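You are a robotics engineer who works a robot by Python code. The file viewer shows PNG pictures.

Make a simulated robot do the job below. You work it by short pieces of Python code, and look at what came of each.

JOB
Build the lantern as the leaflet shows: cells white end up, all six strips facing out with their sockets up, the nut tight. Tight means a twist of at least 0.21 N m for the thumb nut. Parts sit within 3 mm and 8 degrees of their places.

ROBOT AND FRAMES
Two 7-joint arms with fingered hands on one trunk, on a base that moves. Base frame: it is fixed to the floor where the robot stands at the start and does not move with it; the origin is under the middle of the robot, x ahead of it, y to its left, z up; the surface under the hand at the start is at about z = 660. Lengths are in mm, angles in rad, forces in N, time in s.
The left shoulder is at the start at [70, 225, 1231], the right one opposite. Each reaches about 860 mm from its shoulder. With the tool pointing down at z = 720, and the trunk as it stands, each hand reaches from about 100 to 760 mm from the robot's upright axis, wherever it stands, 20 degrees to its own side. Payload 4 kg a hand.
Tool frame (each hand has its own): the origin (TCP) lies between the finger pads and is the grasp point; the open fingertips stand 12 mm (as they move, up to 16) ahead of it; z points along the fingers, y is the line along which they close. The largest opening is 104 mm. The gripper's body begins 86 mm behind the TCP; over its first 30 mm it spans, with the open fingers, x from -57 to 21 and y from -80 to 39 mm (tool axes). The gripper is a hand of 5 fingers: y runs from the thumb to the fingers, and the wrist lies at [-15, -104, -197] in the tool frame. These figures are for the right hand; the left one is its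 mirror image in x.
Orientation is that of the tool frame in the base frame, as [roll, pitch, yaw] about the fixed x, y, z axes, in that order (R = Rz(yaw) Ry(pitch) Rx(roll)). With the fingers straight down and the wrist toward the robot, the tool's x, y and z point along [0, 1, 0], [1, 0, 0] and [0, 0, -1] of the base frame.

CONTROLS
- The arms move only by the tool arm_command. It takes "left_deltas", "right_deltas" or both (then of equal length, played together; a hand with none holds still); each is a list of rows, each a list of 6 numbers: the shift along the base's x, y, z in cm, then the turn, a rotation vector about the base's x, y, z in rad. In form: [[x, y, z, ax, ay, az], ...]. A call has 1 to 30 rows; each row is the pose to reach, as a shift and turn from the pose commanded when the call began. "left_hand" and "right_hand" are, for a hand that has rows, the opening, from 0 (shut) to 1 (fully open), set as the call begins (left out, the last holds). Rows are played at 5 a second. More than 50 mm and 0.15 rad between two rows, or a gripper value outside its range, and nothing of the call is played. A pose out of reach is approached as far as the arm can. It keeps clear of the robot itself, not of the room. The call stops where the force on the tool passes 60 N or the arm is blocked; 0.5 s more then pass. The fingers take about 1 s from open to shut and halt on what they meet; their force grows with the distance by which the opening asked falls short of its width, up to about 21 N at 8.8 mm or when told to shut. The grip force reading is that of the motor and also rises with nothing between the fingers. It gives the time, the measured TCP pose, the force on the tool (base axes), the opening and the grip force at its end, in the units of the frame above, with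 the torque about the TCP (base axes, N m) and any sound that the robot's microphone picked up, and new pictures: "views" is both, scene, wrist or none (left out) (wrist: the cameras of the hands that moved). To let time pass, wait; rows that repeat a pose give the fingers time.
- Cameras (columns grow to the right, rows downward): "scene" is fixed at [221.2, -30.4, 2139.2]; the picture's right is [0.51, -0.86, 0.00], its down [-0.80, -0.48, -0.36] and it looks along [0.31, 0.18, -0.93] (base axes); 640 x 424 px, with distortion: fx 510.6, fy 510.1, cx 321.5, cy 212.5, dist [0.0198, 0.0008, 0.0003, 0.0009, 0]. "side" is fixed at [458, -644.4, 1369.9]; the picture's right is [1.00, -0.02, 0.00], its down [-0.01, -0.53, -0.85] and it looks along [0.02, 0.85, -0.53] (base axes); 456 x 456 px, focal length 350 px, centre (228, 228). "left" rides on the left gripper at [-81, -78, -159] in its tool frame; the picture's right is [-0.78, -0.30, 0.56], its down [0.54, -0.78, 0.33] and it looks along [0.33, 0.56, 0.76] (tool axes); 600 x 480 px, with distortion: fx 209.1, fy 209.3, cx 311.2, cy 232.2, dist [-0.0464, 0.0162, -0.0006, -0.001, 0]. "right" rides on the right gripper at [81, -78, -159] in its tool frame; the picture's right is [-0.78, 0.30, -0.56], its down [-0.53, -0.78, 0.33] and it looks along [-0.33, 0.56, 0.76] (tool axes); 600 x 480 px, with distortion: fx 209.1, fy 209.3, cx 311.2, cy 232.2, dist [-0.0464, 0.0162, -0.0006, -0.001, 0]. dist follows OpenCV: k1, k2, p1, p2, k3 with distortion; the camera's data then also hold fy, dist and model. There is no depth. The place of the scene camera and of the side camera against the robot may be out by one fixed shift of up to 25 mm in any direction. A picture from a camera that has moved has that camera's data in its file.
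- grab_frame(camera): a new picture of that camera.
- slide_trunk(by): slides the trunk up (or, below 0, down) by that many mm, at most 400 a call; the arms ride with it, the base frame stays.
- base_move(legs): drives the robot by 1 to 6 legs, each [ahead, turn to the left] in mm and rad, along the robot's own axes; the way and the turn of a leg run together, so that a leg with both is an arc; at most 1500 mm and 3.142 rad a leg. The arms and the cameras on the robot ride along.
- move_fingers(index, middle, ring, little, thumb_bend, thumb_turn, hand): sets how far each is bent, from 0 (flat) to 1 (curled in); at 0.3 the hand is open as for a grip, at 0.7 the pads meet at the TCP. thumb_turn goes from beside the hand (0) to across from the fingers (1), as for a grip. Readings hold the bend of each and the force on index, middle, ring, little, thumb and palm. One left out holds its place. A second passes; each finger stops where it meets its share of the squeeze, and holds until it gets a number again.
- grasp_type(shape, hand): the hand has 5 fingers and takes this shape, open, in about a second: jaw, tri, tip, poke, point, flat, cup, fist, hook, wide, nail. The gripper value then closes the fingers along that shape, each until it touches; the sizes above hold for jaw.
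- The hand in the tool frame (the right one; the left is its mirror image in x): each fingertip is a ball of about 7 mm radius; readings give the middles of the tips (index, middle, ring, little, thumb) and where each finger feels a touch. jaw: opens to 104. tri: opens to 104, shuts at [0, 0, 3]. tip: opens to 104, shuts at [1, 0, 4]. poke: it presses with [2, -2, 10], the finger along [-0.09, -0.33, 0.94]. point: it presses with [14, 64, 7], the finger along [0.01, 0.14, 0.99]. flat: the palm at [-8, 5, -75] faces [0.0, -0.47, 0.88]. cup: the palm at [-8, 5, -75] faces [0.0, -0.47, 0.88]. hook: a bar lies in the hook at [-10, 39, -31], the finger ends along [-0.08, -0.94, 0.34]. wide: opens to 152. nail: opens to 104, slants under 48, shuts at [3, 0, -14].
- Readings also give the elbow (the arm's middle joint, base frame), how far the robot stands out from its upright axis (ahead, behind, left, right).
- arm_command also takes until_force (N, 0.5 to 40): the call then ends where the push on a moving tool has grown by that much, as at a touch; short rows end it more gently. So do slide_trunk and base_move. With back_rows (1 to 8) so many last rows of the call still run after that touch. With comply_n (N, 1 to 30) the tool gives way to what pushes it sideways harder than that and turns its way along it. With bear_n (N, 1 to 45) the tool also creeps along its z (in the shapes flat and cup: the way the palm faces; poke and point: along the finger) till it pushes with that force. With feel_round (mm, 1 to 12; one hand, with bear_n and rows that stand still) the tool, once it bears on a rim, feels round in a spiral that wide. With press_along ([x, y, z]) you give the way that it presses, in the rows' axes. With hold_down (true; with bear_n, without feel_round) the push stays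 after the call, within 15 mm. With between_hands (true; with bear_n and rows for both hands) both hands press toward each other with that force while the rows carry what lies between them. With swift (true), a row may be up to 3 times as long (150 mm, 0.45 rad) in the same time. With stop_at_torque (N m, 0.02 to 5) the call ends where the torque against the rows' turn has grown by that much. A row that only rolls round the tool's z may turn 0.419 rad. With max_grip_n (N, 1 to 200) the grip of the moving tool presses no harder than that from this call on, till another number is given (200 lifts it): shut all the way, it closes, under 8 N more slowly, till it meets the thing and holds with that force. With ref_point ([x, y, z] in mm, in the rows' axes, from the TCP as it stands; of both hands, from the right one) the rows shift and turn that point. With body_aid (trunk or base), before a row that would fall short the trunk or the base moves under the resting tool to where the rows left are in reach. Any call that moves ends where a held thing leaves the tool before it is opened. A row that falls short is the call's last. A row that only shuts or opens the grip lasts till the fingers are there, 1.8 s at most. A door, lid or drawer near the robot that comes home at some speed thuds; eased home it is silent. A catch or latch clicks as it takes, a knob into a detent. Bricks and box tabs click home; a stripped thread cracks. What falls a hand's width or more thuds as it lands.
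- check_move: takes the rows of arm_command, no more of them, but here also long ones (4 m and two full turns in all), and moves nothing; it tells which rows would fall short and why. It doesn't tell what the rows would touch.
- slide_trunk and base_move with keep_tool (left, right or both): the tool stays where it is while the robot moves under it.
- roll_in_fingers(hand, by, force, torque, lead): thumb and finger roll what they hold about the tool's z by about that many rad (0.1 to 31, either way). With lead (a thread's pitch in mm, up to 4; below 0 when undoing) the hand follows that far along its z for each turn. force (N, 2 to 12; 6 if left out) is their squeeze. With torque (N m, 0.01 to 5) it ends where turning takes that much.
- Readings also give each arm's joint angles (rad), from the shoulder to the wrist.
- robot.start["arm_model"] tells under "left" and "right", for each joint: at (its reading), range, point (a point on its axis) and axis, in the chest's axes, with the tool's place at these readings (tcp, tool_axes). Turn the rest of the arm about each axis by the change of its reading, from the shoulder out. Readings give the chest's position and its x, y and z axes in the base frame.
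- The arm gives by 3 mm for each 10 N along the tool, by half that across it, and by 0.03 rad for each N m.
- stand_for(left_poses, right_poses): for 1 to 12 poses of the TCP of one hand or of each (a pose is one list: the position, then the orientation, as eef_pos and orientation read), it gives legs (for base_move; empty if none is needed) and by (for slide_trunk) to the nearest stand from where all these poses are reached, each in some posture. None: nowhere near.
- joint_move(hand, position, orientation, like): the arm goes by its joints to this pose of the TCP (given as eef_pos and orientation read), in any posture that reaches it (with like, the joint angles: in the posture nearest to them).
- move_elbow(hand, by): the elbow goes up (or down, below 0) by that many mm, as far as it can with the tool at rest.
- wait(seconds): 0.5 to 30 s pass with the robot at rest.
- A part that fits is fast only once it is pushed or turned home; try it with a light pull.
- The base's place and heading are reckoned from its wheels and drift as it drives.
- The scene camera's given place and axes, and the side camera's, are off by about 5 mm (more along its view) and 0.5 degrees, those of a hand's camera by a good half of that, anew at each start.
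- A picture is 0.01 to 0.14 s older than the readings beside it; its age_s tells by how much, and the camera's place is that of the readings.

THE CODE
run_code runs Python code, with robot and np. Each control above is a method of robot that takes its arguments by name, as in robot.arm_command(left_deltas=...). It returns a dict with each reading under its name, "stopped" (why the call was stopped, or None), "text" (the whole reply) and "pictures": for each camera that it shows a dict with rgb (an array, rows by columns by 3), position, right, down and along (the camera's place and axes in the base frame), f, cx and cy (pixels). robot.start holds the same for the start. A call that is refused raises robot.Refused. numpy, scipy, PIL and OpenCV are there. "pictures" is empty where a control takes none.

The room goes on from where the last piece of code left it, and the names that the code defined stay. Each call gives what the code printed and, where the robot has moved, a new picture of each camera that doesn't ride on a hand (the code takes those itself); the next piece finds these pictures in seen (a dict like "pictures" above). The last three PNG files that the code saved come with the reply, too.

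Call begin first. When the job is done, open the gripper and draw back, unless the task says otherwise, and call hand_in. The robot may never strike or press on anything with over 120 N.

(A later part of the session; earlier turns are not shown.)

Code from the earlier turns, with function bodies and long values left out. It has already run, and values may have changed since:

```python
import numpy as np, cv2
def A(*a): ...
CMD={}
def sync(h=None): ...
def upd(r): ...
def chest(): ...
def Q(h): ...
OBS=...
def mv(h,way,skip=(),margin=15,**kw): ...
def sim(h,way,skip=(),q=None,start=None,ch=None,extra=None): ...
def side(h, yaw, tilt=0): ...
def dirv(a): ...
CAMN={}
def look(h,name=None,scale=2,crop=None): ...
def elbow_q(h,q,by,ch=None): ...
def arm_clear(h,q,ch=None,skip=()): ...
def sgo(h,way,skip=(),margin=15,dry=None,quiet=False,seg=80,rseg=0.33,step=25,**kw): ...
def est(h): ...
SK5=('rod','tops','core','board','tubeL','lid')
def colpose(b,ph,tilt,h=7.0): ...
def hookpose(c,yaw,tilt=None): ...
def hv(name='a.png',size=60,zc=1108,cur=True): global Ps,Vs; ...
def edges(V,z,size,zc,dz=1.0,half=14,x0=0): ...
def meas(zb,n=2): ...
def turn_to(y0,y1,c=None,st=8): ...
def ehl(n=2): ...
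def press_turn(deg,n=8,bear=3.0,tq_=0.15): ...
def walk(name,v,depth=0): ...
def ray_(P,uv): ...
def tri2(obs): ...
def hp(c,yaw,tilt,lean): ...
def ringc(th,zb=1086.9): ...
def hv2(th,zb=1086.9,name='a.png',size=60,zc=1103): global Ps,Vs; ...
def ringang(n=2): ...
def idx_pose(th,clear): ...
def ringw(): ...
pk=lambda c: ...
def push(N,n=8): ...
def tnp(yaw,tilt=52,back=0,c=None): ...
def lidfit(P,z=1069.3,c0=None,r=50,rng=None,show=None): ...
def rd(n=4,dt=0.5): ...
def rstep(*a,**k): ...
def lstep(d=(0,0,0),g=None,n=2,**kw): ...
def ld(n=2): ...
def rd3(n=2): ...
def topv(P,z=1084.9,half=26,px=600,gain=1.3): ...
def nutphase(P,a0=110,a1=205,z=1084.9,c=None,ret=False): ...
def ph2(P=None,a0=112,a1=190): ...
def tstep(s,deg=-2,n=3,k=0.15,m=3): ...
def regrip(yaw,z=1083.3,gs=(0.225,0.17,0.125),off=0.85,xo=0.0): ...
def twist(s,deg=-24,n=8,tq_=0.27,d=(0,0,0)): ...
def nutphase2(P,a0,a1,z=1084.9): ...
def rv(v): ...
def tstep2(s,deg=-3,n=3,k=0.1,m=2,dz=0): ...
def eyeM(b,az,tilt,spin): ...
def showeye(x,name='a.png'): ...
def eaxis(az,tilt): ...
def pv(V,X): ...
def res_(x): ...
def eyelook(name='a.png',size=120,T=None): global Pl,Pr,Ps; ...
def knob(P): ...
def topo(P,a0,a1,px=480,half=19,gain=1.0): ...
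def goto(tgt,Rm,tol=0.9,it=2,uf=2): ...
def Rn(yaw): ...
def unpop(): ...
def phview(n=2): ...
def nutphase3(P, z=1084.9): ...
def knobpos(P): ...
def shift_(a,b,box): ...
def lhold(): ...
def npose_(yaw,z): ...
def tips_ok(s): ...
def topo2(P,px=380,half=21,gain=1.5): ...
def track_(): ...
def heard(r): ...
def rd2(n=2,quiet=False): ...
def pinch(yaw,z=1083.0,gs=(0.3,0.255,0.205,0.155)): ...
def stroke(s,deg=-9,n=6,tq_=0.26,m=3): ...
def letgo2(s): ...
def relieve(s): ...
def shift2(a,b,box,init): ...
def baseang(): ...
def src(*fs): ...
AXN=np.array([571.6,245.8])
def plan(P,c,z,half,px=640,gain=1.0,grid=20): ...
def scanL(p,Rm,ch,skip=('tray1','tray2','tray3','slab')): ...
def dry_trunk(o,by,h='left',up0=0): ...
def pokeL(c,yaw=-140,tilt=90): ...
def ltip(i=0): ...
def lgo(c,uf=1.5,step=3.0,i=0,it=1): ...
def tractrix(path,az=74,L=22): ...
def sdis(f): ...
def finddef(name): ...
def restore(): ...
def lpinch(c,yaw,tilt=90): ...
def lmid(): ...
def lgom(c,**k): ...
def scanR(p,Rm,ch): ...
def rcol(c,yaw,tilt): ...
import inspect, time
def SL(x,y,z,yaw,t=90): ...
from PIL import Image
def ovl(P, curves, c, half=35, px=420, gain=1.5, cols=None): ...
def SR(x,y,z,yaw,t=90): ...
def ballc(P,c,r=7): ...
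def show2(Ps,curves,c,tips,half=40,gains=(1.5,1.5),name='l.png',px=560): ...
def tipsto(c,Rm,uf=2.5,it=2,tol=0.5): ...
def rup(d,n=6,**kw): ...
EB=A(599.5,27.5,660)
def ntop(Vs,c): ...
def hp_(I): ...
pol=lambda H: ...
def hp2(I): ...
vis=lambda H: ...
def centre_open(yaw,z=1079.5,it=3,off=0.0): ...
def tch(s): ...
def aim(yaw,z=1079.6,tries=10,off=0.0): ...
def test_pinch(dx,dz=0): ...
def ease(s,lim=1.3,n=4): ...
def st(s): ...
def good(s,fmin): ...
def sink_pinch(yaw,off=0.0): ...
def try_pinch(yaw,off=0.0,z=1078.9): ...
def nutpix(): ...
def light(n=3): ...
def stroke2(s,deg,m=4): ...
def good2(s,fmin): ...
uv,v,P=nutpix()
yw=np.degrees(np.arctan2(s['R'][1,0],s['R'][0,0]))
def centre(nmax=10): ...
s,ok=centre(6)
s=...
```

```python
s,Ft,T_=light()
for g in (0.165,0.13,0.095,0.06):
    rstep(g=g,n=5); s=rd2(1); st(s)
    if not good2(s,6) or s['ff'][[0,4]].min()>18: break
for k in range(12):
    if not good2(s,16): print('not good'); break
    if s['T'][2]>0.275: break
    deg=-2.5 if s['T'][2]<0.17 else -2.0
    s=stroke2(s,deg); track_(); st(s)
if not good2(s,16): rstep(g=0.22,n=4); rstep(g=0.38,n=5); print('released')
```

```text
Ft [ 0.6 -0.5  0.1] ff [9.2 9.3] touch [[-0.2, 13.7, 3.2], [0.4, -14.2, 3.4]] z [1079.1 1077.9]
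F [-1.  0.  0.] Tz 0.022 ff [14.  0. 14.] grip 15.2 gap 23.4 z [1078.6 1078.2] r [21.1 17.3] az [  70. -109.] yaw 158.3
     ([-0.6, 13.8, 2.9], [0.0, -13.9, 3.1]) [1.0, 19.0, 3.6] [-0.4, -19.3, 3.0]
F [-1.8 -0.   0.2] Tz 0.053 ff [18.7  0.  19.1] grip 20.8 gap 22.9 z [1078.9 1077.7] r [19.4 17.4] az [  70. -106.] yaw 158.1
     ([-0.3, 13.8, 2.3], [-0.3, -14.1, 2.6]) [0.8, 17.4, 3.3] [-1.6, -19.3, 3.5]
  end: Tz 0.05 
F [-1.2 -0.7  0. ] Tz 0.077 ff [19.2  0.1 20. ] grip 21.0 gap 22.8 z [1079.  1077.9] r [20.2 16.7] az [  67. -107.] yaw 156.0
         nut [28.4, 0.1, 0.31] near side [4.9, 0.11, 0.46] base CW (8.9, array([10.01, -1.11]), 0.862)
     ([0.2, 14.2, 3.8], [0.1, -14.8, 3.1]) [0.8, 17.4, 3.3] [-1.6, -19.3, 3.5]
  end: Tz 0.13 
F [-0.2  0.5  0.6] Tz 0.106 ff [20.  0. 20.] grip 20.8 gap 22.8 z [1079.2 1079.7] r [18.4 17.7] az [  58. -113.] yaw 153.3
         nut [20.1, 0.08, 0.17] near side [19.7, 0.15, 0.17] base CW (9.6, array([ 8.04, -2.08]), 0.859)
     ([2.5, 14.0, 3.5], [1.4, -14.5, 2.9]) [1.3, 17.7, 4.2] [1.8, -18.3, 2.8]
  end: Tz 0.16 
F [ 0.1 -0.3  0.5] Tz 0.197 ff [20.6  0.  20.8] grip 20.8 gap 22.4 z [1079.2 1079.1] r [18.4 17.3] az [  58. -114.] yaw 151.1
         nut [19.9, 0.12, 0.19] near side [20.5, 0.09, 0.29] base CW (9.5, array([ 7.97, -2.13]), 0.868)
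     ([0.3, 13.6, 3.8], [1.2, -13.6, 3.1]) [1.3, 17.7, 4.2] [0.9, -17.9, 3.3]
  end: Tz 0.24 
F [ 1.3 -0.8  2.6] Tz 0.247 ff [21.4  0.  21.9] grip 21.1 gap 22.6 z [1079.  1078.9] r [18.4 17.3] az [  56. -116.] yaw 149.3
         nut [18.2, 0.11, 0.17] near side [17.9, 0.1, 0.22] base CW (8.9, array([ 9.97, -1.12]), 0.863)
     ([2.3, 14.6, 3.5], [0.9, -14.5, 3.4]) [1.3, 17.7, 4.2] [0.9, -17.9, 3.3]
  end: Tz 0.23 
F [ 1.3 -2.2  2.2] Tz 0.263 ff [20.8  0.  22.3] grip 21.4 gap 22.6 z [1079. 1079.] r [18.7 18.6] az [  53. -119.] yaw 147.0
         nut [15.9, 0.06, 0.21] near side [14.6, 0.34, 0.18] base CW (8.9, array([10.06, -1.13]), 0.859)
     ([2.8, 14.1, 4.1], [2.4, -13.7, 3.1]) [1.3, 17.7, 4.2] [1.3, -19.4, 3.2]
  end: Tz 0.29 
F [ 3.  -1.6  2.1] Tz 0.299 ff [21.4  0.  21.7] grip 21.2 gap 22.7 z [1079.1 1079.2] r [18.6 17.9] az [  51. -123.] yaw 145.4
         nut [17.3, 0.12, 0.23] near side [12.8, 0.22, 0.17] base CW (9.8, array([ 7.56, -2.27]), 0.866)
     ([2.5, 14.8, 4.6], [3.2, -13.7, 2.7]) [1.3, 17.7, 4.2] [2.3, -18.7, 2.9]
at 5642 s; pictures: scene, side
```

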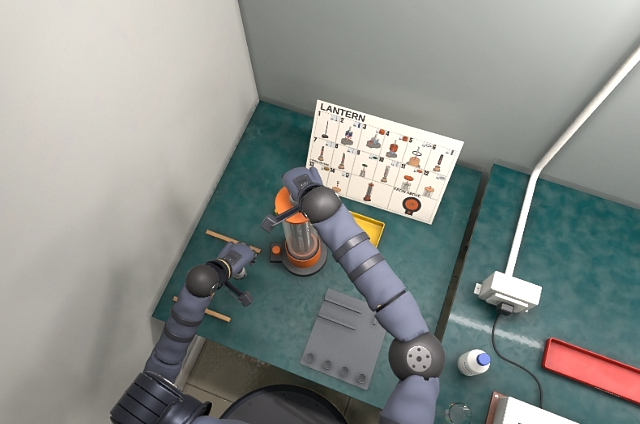

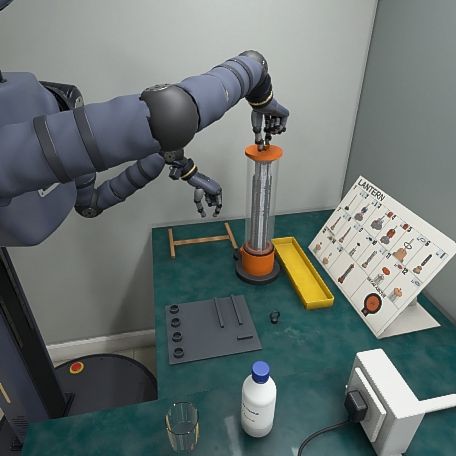

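```python
for k in range(4):
    if s['T'][2]<0.08: break
    s=stroke2(s,+2.5,m=1)
rstep(g=0.2,n=5); rstep(g=0.42,n=5)
rup((0,0,30),n=6)
P=phview(3); print(baseang())
print(lidfit(P,c0=AXN,rng=0.3))
Image.fromarray(plan(P,AXN,1084.9,60,px=600,grid=0)).save('l.png')
```

```text
end: Tz 0.25 
F [ 2.5 -1.4  1.8] Tz 0.277 ff [20.2  0.  20.7] grip 21.4 gap 22.7 z [1078.3 1078.9] r [18.9 18.5] az [  56. -124.] yaw 147.5
  end: Tz 0.21 
F [ 3.1 -0.6  0.8] Tz 0.179 ff [20.   0.1 19.4] grip 21.0 gap 22.5 z [1078.4 1078.6] r [18.8 16.5] az [  58. -125.] yaw 149.9
  end: Tz 0.15 
F [ 4.6 -1.4  2.6] Tz -0.085 ff [20.1  0.  18.8] grip 20.8 gap 24.9 z [1078.3 1078.7] r [18.4 17.9] az [  66. -118.] yaw 151.7
R t=5652 p [570.7, 245.2, 1124.1] F [-1.4, -0.3, -0.2] T [-0.03, 0.0, 0.0] gap 43.4 grip 0.0 ff [0.0, 0.1, 0.0, 0.1, 0.0, 0.0]  
phase [[np.float64(572.4), np.float64(245.8), np.float64(13.4), np.float64(0.11), np.float64(0.1)], [np.float64(572.4), np.float64(245.7), np.float64(13.2), np.float64(0.12), np.float64(0.09)], [np.float64(572.4), np.float64(245.7), np.float64(13.5), np.float64(0.12), np.float64(0.09)]]
(9.7, array([ 7.65, -2.3 ]), 0.867)
(array([571.939, 245.518]), 34, np.float64(0.26995400138398234))
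at 5652 s; pictures: scene, side, l.png
```

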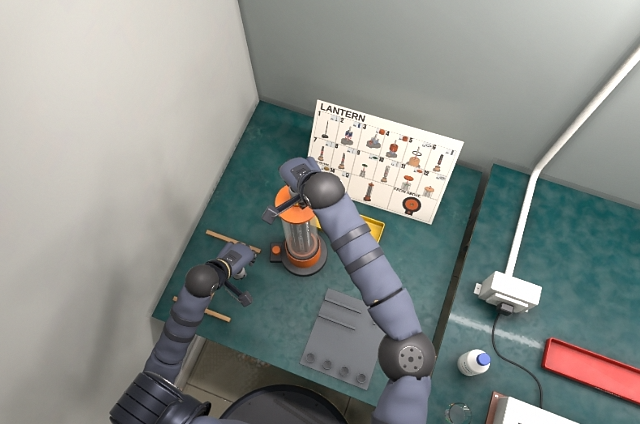

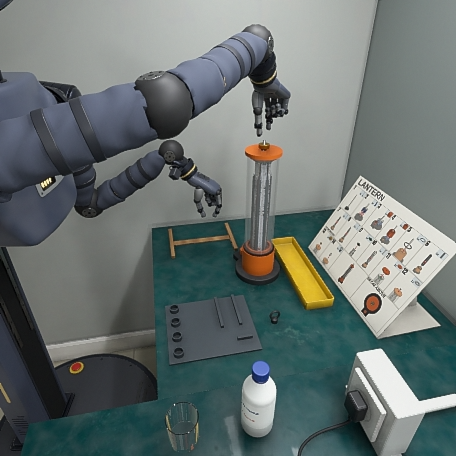

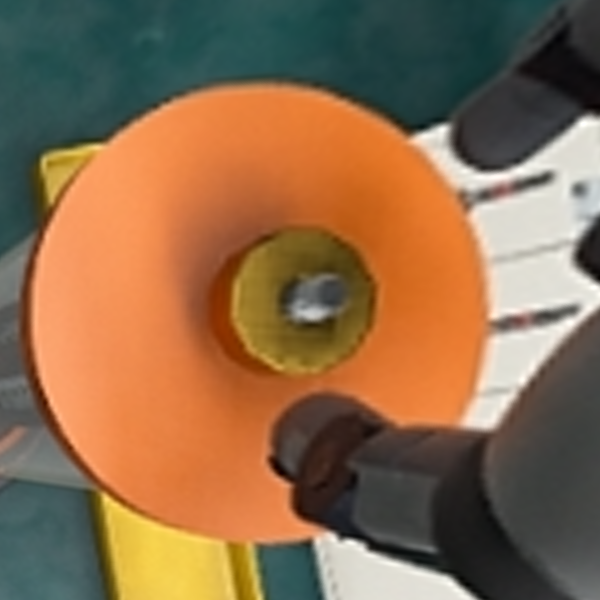

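```python
AXN[:]=[572.3,245.9]; NUTREF={'ph':13.4,'base':9.7,'t':5652}
sync('right')
p,Rm=colpose(EB,112,60,h=7.5)
way=[SR(590,190,1160,145,90),SR(590,100,1160,135,85),SR(585,20,1080,122,75),SR(590,10,900,114,62),(p+A(0,0,70),Rm)]
o=sgo('right',way,dry=(Q('right'),CMD['right'],None))
o2=sgo('right',[(p,Rm)],dry=o[:3],skip=('table','mat'))
pt,Rt=colpose(A(*AXN,1086.7),121,60,h=7.5)
back=[(p+A(0,0,70),Rm),SR(590,20,900,114,60),SR(585,60,1110,118,60),SR(580,170,1140,121,60),(pt+A(0,0,35),Rt)]
o3=sgo('right',back,dry=o2[:3],skip=('table','mat'))
o4=sgo('right',[(pt,Rt)],dry=o3[:3],skip=SK5)
if o[3][0]>20 and o[4]<0.01 and o2[4]<0.01:
    sgo('right',way)
    PR=look('right'); show2((PR,),eyeM(EB,0,0,22),EB+A(0,0,18),[],half=36,gains=(1.6,))
```

```text
dry [600.  26. 740.] (31.7, 'rod') 0.0 elbow moves [24] [ 1.16  0.34 -1.8   1.12  1.55 -0.28  0.51] elbow [ 359. -316. 1053.] arm/body 37 233
dry [600.  26. 670.] (-5.5, 'slab') 0.0 elbow moves [] [ 0.95  0.22 -1.6   0.84  1.8  -0.31  0.02] elbow [ 334. -280.  994.] arm/body 28 191
dry [ 573.  244. 1132.] (17.8, 'slab') 0.0 elbow moves [-44, -44] [ 1.35 -0.32 -0.66  1.    0.86 -1.38  0.61] elbow [ 375. -110. 1131.] arm/body 168 185
dry [ 573.  244. 1097.] (167.9, 'column') 0 elbow moves [] [ 1.27 -0.31 -0.69  1.04  0.84 -1.34  0.6 ] elbow [ 371. -115. 1106.] arm/body 168 181
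R t=5664 p [601.5, 25.5, 741.7] F [-1.1, -0.6, 0.8] T [0.02, 0.02, 0.02] gap 43.4 grip 0.0 ff [0.0, 0.0, 0.1, 0.1, 0.1, 0.0]  
  q [ 1.18   0.335 -1.829  1.129  1.592 -0.276  0.506] elbow [360.9, -314.4, 1056.0] out [664.0, 270.0, 398.0, 392.0] chest z 1181.2 clear (np.float64(37.114929120706776), 'bottle')
at 5664 s; pictures: scene, side, l.png
```

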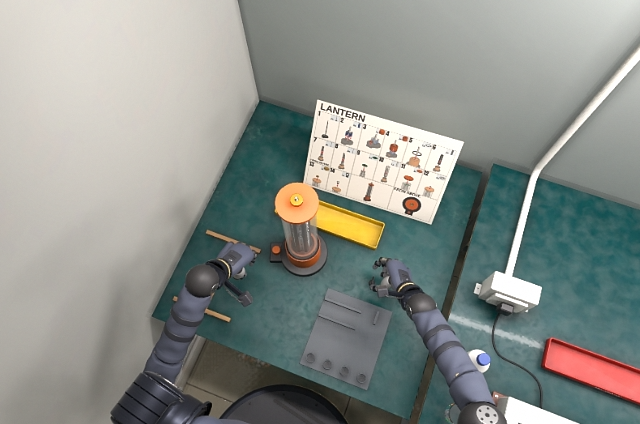

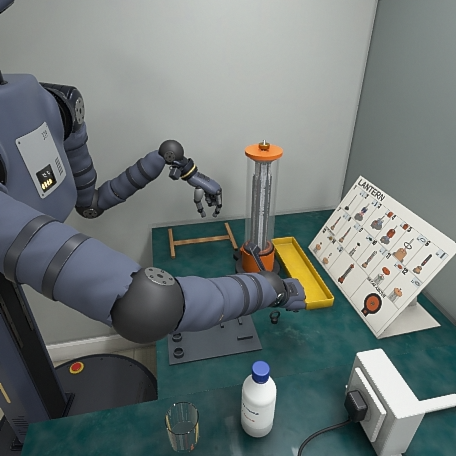

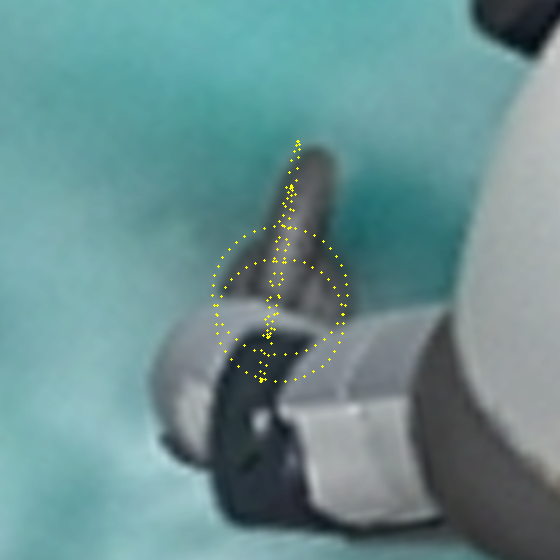

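```python
sync('right')
print([ (k,v) for k,v in OBS.items() if 'bottle' in k] if isinstance(OBS,dict) else [o for o in OBS if 'bottle' in str(o)])
for yw,tl in ((112,60),(112,66),(112,70),(108,66),(104,66)):
    p,Rm=colpose(EB,yw,tl,h=7.5)
    for by in (0,30):
        q=Q('right') if by==0 else elbow_q('right',Q('right'),by,None)[0]
        print(yw,tl,by,end=' ')
        m,e,q2=sim('right',[(p+A(0,0,40),Rm),(p,Rm)],('table','mat'),q=q,start=CMD['right'],ch=None)
        print(q2.round(2),np.round(arm_clear('right',q2,None,('table','mat'))),round(e,3))
```

```text
[('bottle', ((514, -297), 45, 900))]
112 60 0 [ 0.96  0.23 -1.63  0.86  1.8  -0.3   0.04] [ 27. 195.] 0.0
112 60 30 [ 1.01  0.23 -1.74  0.86  1.95 -0.26 -0.01] [ 26. 200.] 0.0
112 66 0 [ 1.11  0.2  -1.95  0.93  1.55 -0.19  0.51] [ 39. 210.] 0.001
112 66 30 [ 1.18  0.17 -2.11  0.93  1.73 -0.11  0.48] [ 43. 213.] 0.001
112 70 0 [ 1.16  0.18 -2.04  0.96  1.19 -0.2   0.92] [ 50. 213.] 0.001
112 70 30 [ 1.32  0.05 -2.47  0.96  2.77  0.04 -0.25] [ 67. 214.] 0.014
108 66 0 [ 1.13  0.21 -1.99  0.97  1.1  -0.18  1.05] [ 43. 212.] 0.001
108 66 30 [ 1.29  0.09 -2.41  0.97  2.64  0.06 -0.09] [ 57. 216.] 0.001
104 66 0 [ 1.06  0.24 -1.84  1.01  0.83 -0.28  1.23] [ 42. 208.] 0.001
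104 66 30 [ 1.33  0.05 -2.5   1.01  2.8   0.14 -0.11] [ 66. 215.] 0.029
at 5664 s; pictures: none, as the robot has not moved
```

```python
p,Rm=colpose(EB,110,64,h=7.5)
sgo('right',[(p+A(0,0,45),Rm)],step=12)
PRa=look('right')
mv('right',[(p+A(0,0,16),Rm)],skip=('table','mat'),margin=5,step=6,until_force=3)
s=rd2(1); PR=look('right'); print(est('right')[0]-p)
show2((PRa,PR),eyeM(EB,0,0,20),EB+A(0,0,18),[],half=36,gains=(1.6,1.6))
```

```text
R t=5666 p [601.0, 26.8, 714.3] F [-0.7, -0.6, -0.8] T [-0.02, 0.0, -0.01] gap 43.4 grip 0.0 ff [0.1, 0.1, 0.0, 0.0, 0.0, 0.1]  
  q [ 1.211  0.274 -1.984  1.1    1.26  -0.199  0.915] elbow [369.0, -295.9, 1062.9] out [660.0, 270.0, 398.0, 376.0] chest z 1184.0 clear (np.float64(31.1840222817265), 'mat')
R t=5668 p [600.1, 27.4, 686.1] F [0.7, 1.1, 0.0] T [0.01, 0.02, -0.02] gap 43.4 grip 0.0 ff [0.0, 0.0, 0.1, 0.0, 0.0, 0.1]  
F [-0.  0.  0.] Tz 0.012 ff [0. 0. 0.] grip 0.2 gap 43.4 z [682.3 683.9] r [214.4 228.5] az [-76. -90.] yaw 110.4
[ 0.304  1.389 15.209]
at 5668 s; pictures: scene, side, l.png
```

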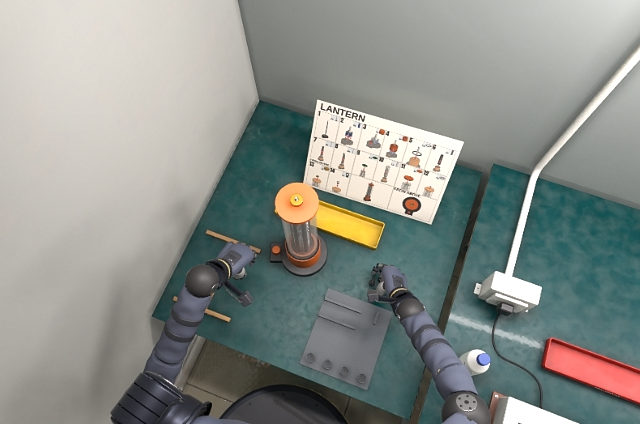

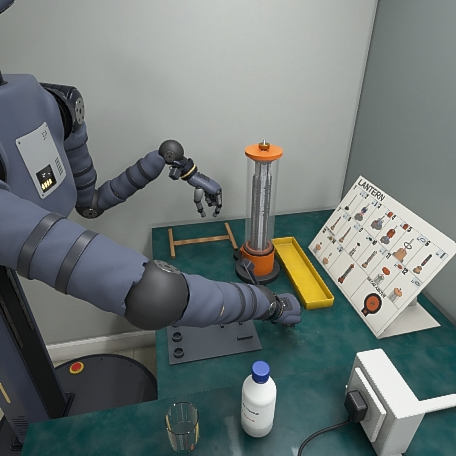

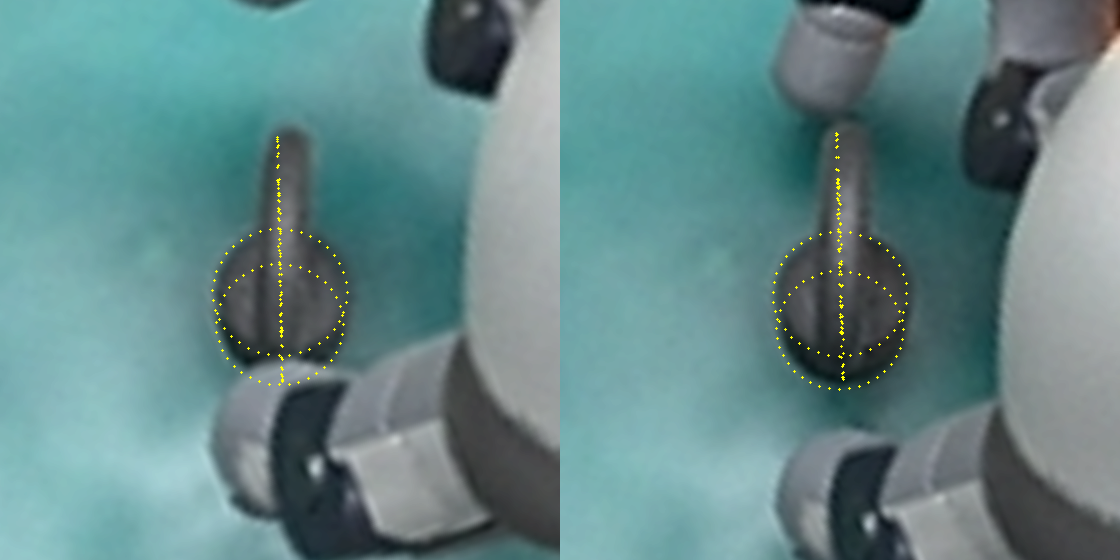

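```python
d=-dirv(110)*1.6+A(0,0,-7)
rstep(d,yaw=-2.5,ref=s['R']@A(0.2,0,3.4),n=4)
rstep((0,0,-7),n=6,until_force=2.5)
s=rd2(2); print(est('right')[0]-p); PR=look('right')
rstep(g=0.27,n=5); s=rd2(1); PRb=look('right')
show2((PR,PRb),eyeM(EB-dirv(110)*0.5,0,0,17),EB+A(0,0,14),s['tips'],half=36,gains=(1.6,1.6))
```

```text
STOP stopped in row 6 (right hand): the force on the tool changed by as much as was asked; the commanded pose now lies on the row's line, as far along as the tool got
F [-0.1  0.2  0.1] Tz -0.009 ff [0.  0.  0.1] grip 0.0 gap 42.9 z [668.5 669.6] r [215.8 225.2] az [-76. -90.] yaw 107.9
[0.278 0.062 2.092]
F [-0.1 -0.3  0.4] Tz -0.028 ff [0.2 0.  0. ] grip 0.1 gap 29.1 z [669.7 670.5] r [216.7 224. ] az [-77. -88.] yaw 107.8
at 5674 s; pictures: scene, side, l.png
```

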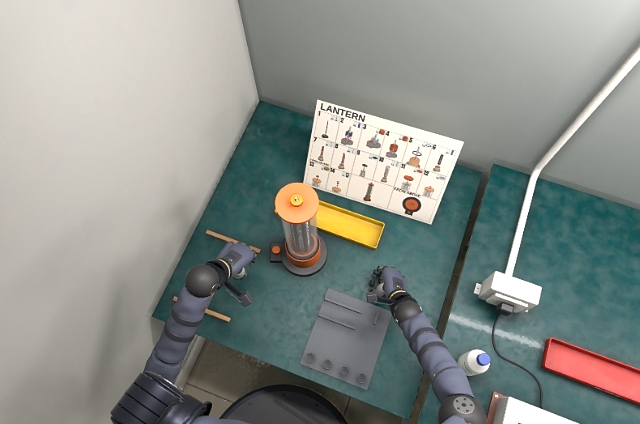

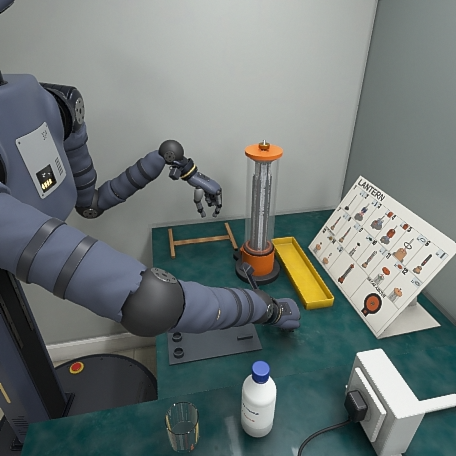

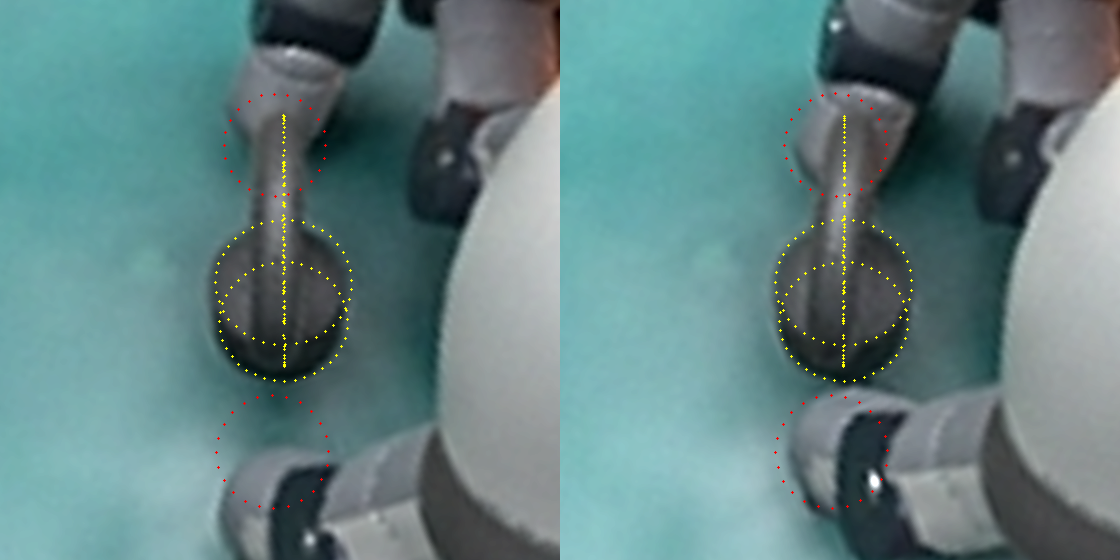

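```python
rstep((0,0,-0.7),n=3)
r=robot.arm_command(right_deltas=[[0]*6]*7,right_hand=0.11,max_grip_n=5); upd(r); print(r['stopped'])
s=rd2(2); st(s); PRa=look('right'); sa=s; ea=est('right')
rup((0,0,25),n=8); s=rd2(2); st(s); PRb=look('right'); eb=est('right'); sync('right')
m=sa['tips'].mean(0); print(m)
Eb=A(m[0],m[1],660)
ims=[ovl(PRa,eyeM(Eb,0,0,17),Eb+A(0,0,14),half=30,px=560,gain=1.6),ovl(PRb,eyeM(Eb+A(0,0,25),0,0,17),Eb+A(0,0,39),half=30,px=560,gain=1.6)]
Image.fromarray(np.hstack(ims)).save('l.png')
Image.fromarray(np.hstack([np.array(Image.fromarray(P_['rgb'][225:305,270:350]).resize((560,560),Image.BICUBIC)) for P_ in (PRa,PRb)])).save('l2.png')
```

```text
None
F [0.2 0.1 1.9] Tz 0.051 ff [3.4 0.  5.1] grip 2.0 gap 12.1 z [669.  669.8] r [219.3 224.3] az [-80. -87.] yaw 107.8
     ([1.8, 10.6, 2.1], [-1.2, -13.5, 5.7]) [0.3, 13.2, 4.0] [1.4, -16.6, 3.5]
F [-0.2 -0.1  0. ] Tz -0.036 ff [2.7 0.1 2.9] grip 2.8 gap 12.1 z [693.5 694.9] r [218.3 223.6] az [-79. -87.] yaw 107.8
     ([2.4, 9.8, 1.0], [1.1, -11.1, 1.7]) [0.3, 13.2, 4.0] [1.1, -16.0, 2.7]
[597.759  26.084 669.398]
at 5681 s; pictures: scene, side, l.png, l2.png
```

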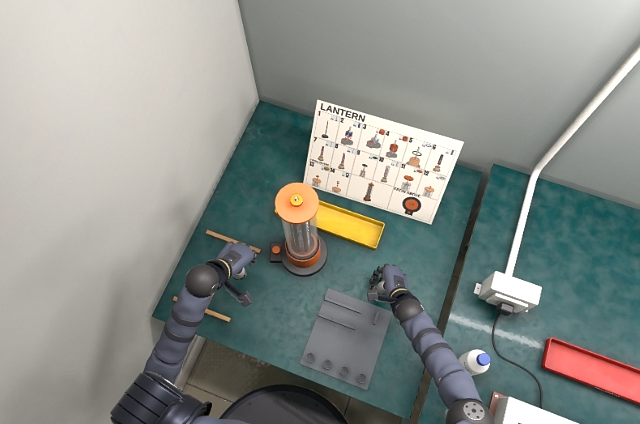

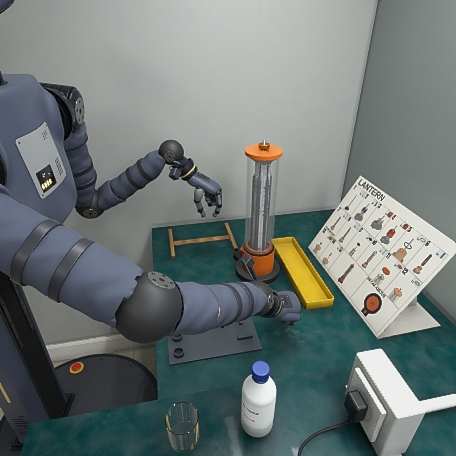

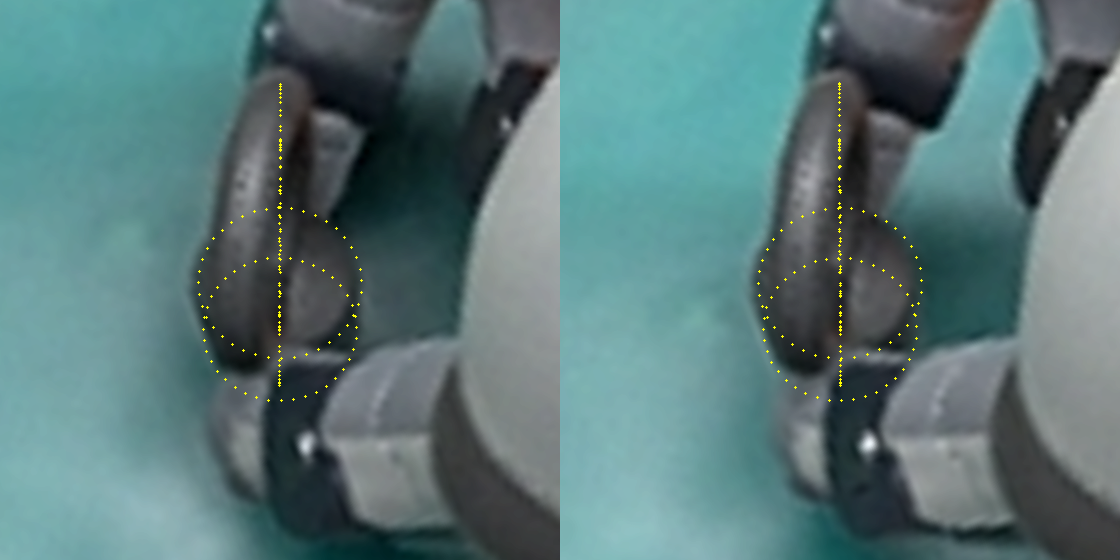

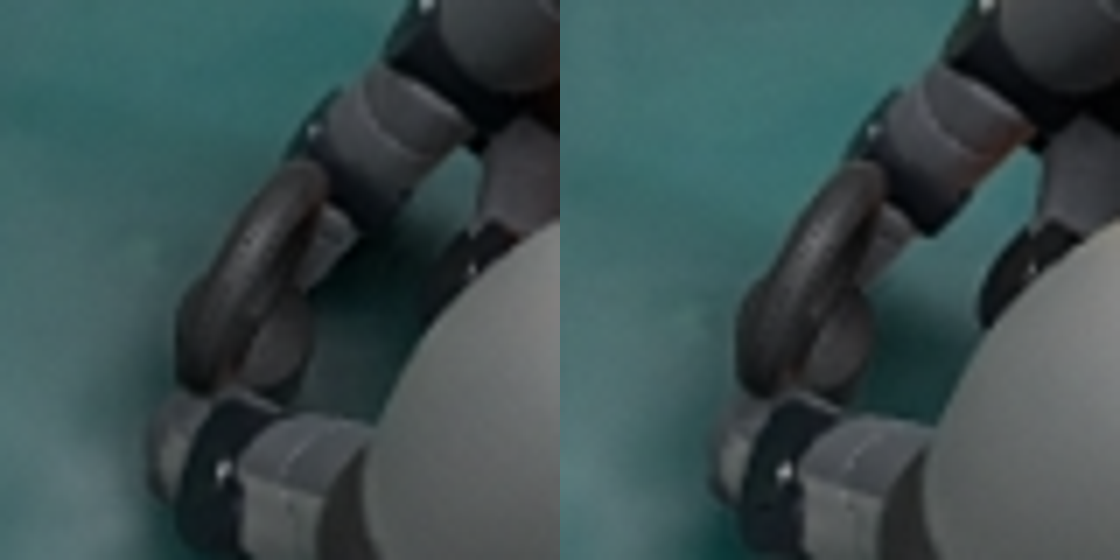

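```python
ch=chest(); Tg=A(*AXN,1100.)
al=A(0.33,0.56,0.76); rt_=A(-0.78,-0.30,0.56); dn_=A(0.54,-0.78,0.33)
res=[]; t0=time.time()
for az in (125,140,155):
  for D in (150,180):
    for zc in (1115,1150):
      C=A(*(AXN+D*dirv(az)[:2]),zc)
      for tl in (30,60,90):
        for yw in range(-170,-59,20):
            Rm_=side('left',yw,tl); p_=C-Rm_@CAMN['left']; v=Rm_.T@(Tg-C); z_=v@al
            if z_<=0: continue
            u_=311+209*(v@rt_)/z_; w_=232+209*(v@dn_)/z_
            if not (230<u_<560 and 35<w_<440): continue
            if u_<340 and w_>170: continue
            if np.linalg.norm(p_[:2]-AXN)<125: continue
            b=scanL(p_,Rm_,ch,())
            if b: res.append((b[0],az,D,zc,tl,yw,round(u_),round(w_),p_.round(),b[1],b[2],b[3]))
res.sort(key=lambda r:-r[0])
for r_ in res[:14]: print(r_)
print(len(res),time.time()-t0)
```

```text
(54, 155, 180, 1150, 60, -70, 459, 47, array([486., 340., 972.]), (60, 'lid'), np.float64(0.36), array([ 0.18,  0.53,  0.4 ,  2.16,  0.82, -1.65,  0.61]))
(35, 125, 180, 1150, 60, -90, 523, 52, array([548., 384., 972.]), (35, 'lwall'), np.float64(0.24), array([ 0.51,  0.48,  0.42,  1.65,  0.92, -1.77,  0.06]))
(13, 140, 180, 1150, 90, -130, 272, 45, array([546., 373., 991.]), (30, 'lid'), np.float64(0.08), array([ 1.51, -0.28,  1.48,  1.64, -0.92, -1.92, -1.93]))
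3 0.40698885917663574
at 5681 s; pictures: none, as the robot has not moved
```

```python
res=[]; t0=time.time()
for az in (120,135,150):
  for D in (160,190,220):
    for zc in (1110,1140,1170):
      C=A(*(AXN+D*dirv(az)[:2]),zc)
      for tl in (0,15,30,45,60):
        for yw in range(-130,-19,10):
            Rm_=side('left',yw,tl); p_=C-Rm_@CAMN['left']; v=Rm_.T@(Tg-C); z_=v@al
            if z_<=0: continue
            u_=311+209*(v@rt_)/z_; w_=232+209*(v@dn_)/z_
            if not (230<u_<550 and 40<w_<440): continue
            if u_<345 and w_>165: continue
            if np.linalg.norm(p_[:2]-AXN)<105: continue
            b=scanL(p_,Rm_,ch,())
            if b: res.append((b[0],az,D,zc,tl,yw,round(u_),round(w_),p_.round(),b[1],b[2],b[3]))
res.sort(key=lambda r:-r[0])
for az in (120,135,150):
    for r_ in [r_ for r_ in res if r_[1]==az][:5]: print(r_)
print(len(res),time.time()-t0)
```

```text
(57, 120, 220, 1170, 0, -50, 409, 407, array([ 625.,  365., 1089.]), (57, 'lid'), np.float64(0.81), array([ 0.27,  0.46,  0.36,  1.81,  1.11, -0.78,  1.01]))
(56, 120, 220, 1140, 15, -50, 532, 371, array([ 608.,  385., 1021.]), (56, 'lwall'), np.float64(0.82), array([ 0.23,  0.43,  0.44,  1.8 ,  1.02, -0.97,  0.85]))
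(56, 120, 220, 1170, 15, -50, 486, 382, array([ 608.,  385., 1051.]), (56, 'lwall'), np.float64(0.78), array([ 0.3 ,  0.42,  0.47,  1.83,  0.97, -1.07,  0.89]))
(54, 120, 220, 1110, 0, -50, 489, 384, array([ 625.,  365., 1029.]), (54, 'lid'), np.float64(0.89), array([ 0.14,  0.55,  0.24,  1.73,  1.3 , -0.53,  0.88]))
(54, 120, 220, 1140, 0, -50, 447, 396, array([ 625.,  365., 1059.]), (54, 'lid'), np.float64(0.84), array([ 0.2 ,  0.5 ,  0.31,  1.77,  1.19, -0.66,  0.96]))
(68, 135, 220, 1170, 15, -30, 506, 416, array([ 571.,  403., 1051.]), (68, 'lwall'), np.float64(0.5), array([ 0.07,  0.48,  0.39,  2.12,  0.47, -0.93,  1.48]))
(67, 135, 190, 1170, 45, -60, 537, 198, array([ 534.,  371., 1000.]), (67, 'lid'), np.float64(0.47), array([ 0.27,  0.46,  0.49,  2.01,  0.83, -1.54,  0.7 ]))
(66, 135, 220, 1110, 0, -30, 513, 421, array([ 594.,  390., 1029.]), (66, 'lid'), np.float64(0.64), array([ 0.07,  0.25,  0.4 ,  1.98,  0.56, -0.58,  1.3 ]))
(66, 135, 220, 1140, 0, -30, 464, 431, array([ 594.,  390., 1059.]), (66, 'lid'), np.float64(0.59), array([ 0.11,  0.28,  0.4 ,  2.02,  0.52, -0.67,  1.37]))
(65, 135, 220, 1170, 30, -50, 511, 273, array([ 540.,  377., 1020.]), (65, 'lwall'), np.float64(0.54), array([ 0.25,  0.29,  0.61,  2.07,  0.79, -1.43,  0.79]))
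(61, 150, 220, 1140, 45, -60, 507, 108, array([478., 347., 970.]), (73, 'lid'), np.float64(0.41), array([ 0.06,  0.37,  0.57,  2.21,  0.85, -1.52,  0.69]))
(58, 150, 220, 1170, 45, -60, 476, 146, array([ 478.,  347., 1000.]), (73, 'lid'), np.float64(0.38), array([ 0.14,  0.39,  0.58,  2.23,  0.85, -1.62,  0.73]))
(54, 150, 220, 1170, 0, -20, 409, 407, array([ 558.,  375., 1089.]), (56, 'lid'), np.float64(0.36), array([ 0.12,  0.1 ,  0.4 ,  2.25,  0.15, -0.83,  1.52]))
(53, 150, 220, 1140, 0, -20, 447, 396, array([ 558.,  375., 1059.]), (53, 'lid'), np.float64(0.4), array([ 0.06,  0.05,  0.41,  2.21,  0.18, -0.73,  1.46]))
(49, 150, 160, 1170, 60, -70, 464, 103, array([511., 344., 992.]), (51, 'lid'), np.float64(0.33), array([ 0.3 ,  0.54,  0.35,  2.08,  0.81, -1.68,  0.62]))
287 33.07980918884277
at 5681 s; pictures: none, as the robot has not moved
```

```python
sync('left'); sync('right')
wayL=[SL(440,335,900,-80,70),SL(490,365,970,-65,50),SL(534,371,990,-60,45)]
o=sgo('left',wayL,dry=(Q('left'),CMD['left'],None),seg=50,rseg=0.2)
pt,Rt=colpose(A(*AXN,1086.7),121,76,h=9.5)
back=[SR(597,26,760,108,64),SR(590,20,900,112,64),SR(585,60,1120,118,68),SR(580,170,1155,121,72),(pt+A(0,0,45),Rt)]
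o2=sgo('right',back,dry=(Q('right'),CMD['right'],None))
o3=sgo('right',[(pt,Rt)],dry=o2[:3],skip=SK5)
if o[3][0]>30 and o[4]<0.01:
    sgo('left',wayL,seg=50,rseg=0.2,step=20)
    PL=look('left','l.png',scale=2)
```

```text
dry [534. 371. 990.] (62.2, 'lid') 0 elbow moves [] [ 0.37  0.25  0.6   2.01  0.68 -1.68  0.5 ] elbow [201. 317. 893.] arm/body 71 135
dry [ 573.  245. 1145.] (38.5, 'rod') 0.0 elbow moves [24] [ 2.01 -0.24 -1.78  0.9   1.91 -0.94  0.7 ] elbow [ 359. -130. 1312.] arm/body 167 170
dry [ 573.  245. 1100.] (168.4, 'column') 0 elbow moves [] [ 1.96 -0.22 -1.84  0.98  1.85 -0.85  0.76] elbow [ 367. -135. 1297.] arm/body 170 176
L t=5686 p [533.2, 372.1, 991.2] F [-0.3, 0.6, 0.6] T [-0.01, 0.01, 0.0] gap 20.1 grip 0.1 ff [0.0, 0.0, 0.1, 0.0, 0.1, 0.0]  
  q [ 0.368  0.258  0.6    2.009  0.684 -1.679  0.515] elbow [197.8, 320.6, 892.8] out [658.0, 270.0, 503.0, 375.0] chest z 1182.1 clear (np.float64(66.404113623254), 'lid')
at 5686 s; pictures: scene, side, l.png
```

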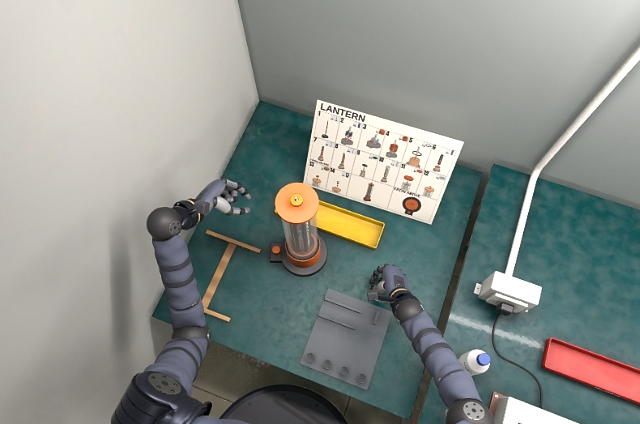

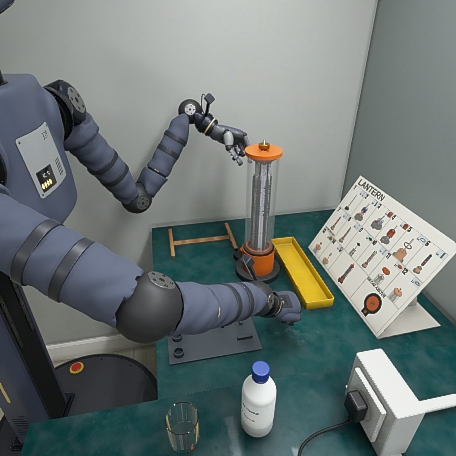

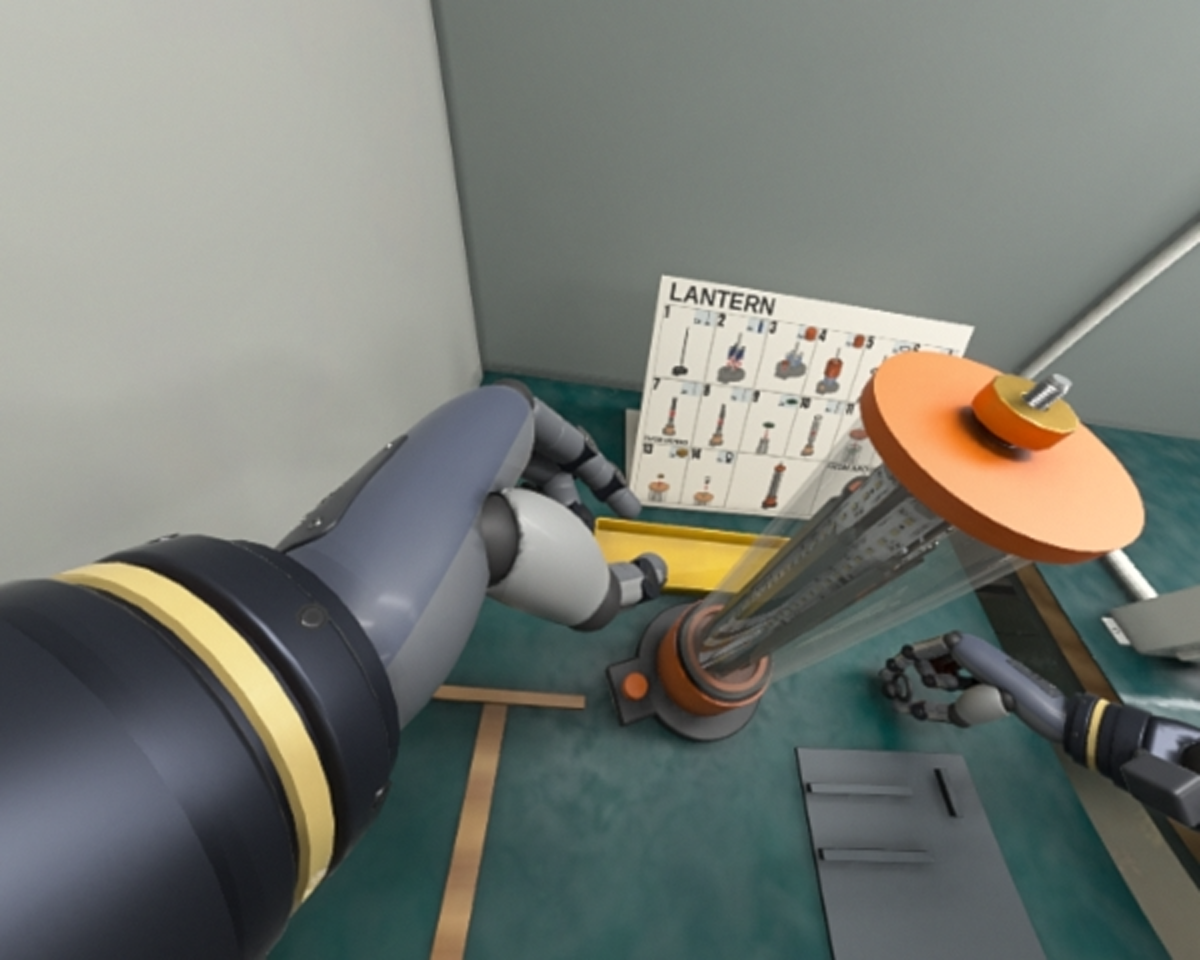

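```python
sync('right')
pt,Rt=colpose(A(*AXN,1086.7),121,52,h=9.5)
back=[SR(597,26,760,108,60),SR(590,20,900,112,54),SR(585,60,1110,118,52),SR(580,170,1145,121,52),(pt+A(0,0,38),Rt)]
o2=sgo('right',back,dry=(Q('right'),CMD['right'],None))
o3=sgo('right',[(pt,Rt)],dry=o2[:3],skip=SK5)
if o2[3][0]>15 and o2[4]<0.01:
    for w in back:
        sgo('right',[w],step=18,quiet=True); s=rd2(1)
        if min(s['ff'][[0,4]])<1: print('weak'); break
    PL=look('left'); PR=look('right'); m=s['tips'].mean(0); print(m)
    bE=m-A(0,0,9.5)
    th=np.linspace(0,2*np.pi,36,endpoint=False)[:,None]; circ=lambda c,r:A(c)+r*np.c_[np.cos(th),np.sin(th),0*th]
    show2((PL,PR),eyeM(bE,0,0,31)+[circ((*AXN,1084.9),14.7),circ((*AXN,1094.3),3)],A(*AXN,1122),s['tips'],half=50,gains=(1.3,1.3),px=700)
```

```text
dry [ 574.  244. 1137.] (31.7, 'rod') 0.001 elbow moves [24, -8] [ 1.87 -0.06 -1.73  1.03  2.11 -0.7   0.66] elbow [ 386. -186. 1275.] arm/body 182 200
dry [ 574.  244. 1099.] (148.5, 'arm') 0 elbow moves [] [ 1.82 -0.05 -1.77  1.06  2.08 -0.63  0.67] elbow [ 391. -189. 1258.] arm/body 184 206
F [-0.2  0.2  0. ] Tz -0.010 ff [2.8 0.  3. ] grip 2.8 gap 12.1 z [755.2 756.8] r [217.5 223.7] az [-80. -88.] yaw 108.1
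F [ 0.2 -0.2 -0.1] Tz 0.025 ff [2.8 0.  3. ] grip 2.0 gap 12.1 z [897.5 899.1] r [221.2 230.6] az [-83. -90.] yaw 112.2
F [-0.2  0.1  0.1] Tz -0.030 ff [2.7 0.  2.9] grip 2.1 gap 12.1 z [1106.4 1108.1] r [179.8 192.4] az [-83. -91.] yaw 117.9
F [-0.3 -0.5  0.1] Tz -0.025 ff [2.7 0.  2.8] grip 2.4 gap 12.1 z [1142.8 1144.4] r [70.3 83.1] az [-74. -94.] yaw 120.9
F [ 0.1  0.1 -0.4] Tz 0.000 ff [2.8 0.1 2.9] grip 2.1 gap 12.1 z [1134.1 1135.7] r [13.9 15.3] az [  32. -149.] yaw 120.9
[ 571.651  245.703 1134.883]
at 5702 s; pictures: scene, side, l.png
```

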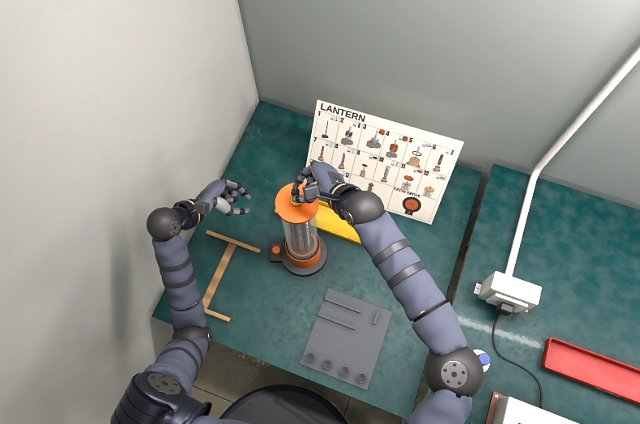

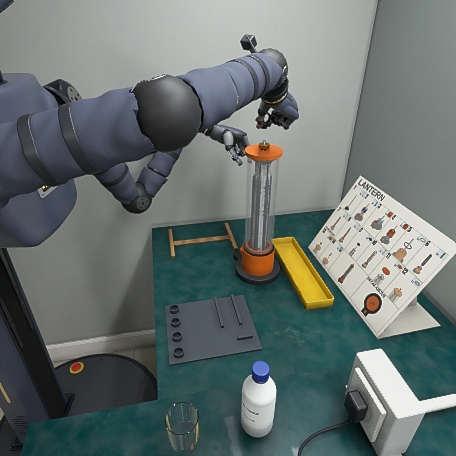

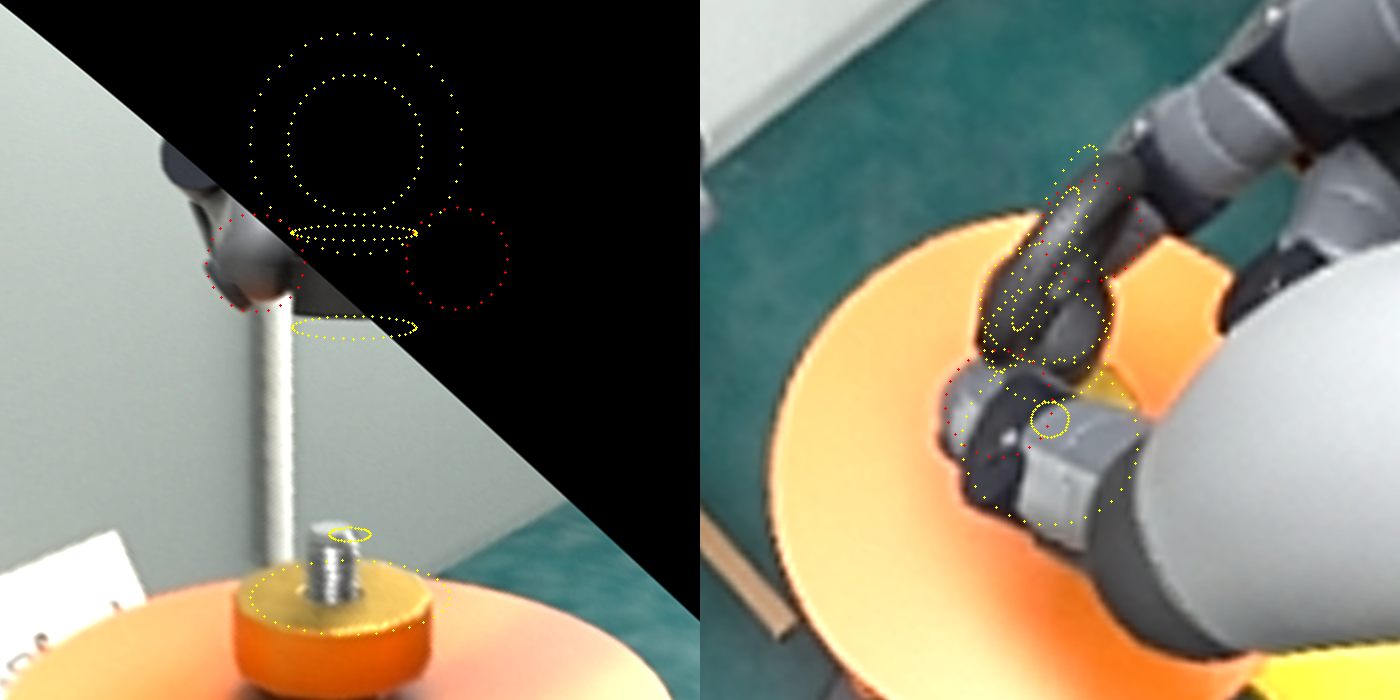

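```python
sync('left'); C=CMD['left'][0]+CMD['left'][1]@CAMN['left']
Rl=side('left',-66,36); pl=C+A(0,6,6)-Rl@CAMN['left']; print(pl)
o=sgo('left',[(pl,Rl)],dry=(Q('left'),CMD['left'],None),seg=50,rseg=0.2)
if o[3][0]>35: sgo('left',[(pl,Rl)],seg=50,rseg=0.2,step=15)
rup((0,0,-20),n=8,until_force=3); s=rd2(1)
PL=look('left'); PR=look('right'); m=s['tips'].mean(0); print(m)
bE=m-A(0,0,8)
show2((PL,PR),[circ((*AXN,1084.9),14.7),circ((*AXN,1094.3),3)],A(*AXN,1112),[],half=42,gains=(1.5,1.3),px=700)
```

```text
[ 542.548  344.185 1008.87 ]
dry [ 543.  344. 1009.] (40.0, 'lid') 0 elbow moves [] [ 0.42  0.2   0.64  1.95  0.82 -1.68  0.49] elbow [215. 304. 897.] arm/body 66 128
L t=5703 p [543.4, 344.7, 1008.4] F [-0.4, -0.5, -0.3] T [0.0, 0.03, 0.02] gap 20.1 grip 0.0 ff [0.1, 0.0, 0.0, 0.0, 0.0, 0.0]  
  q [ 0.398  0.229  0.621  1.955  0.845 -1.651  0.504] elbow [206.8, 311.5, 893.7] out [649.0, 270.0, 516.0, 308.0] chest z 1181.6 clear (np.float64(41.05436022411962), 'lid')
F [0.  0.5 0.2] Tz 0.011 ff [2.7 0.1 2.9] grip 2.3 gap 12.1 z [1114.  1115.6] r [13.8 15.4] az [  30. -147.] yaw 121.0
[ 571.75   245.207 1114.787]
at 5705 s; pictures: scene, side, l.png
```

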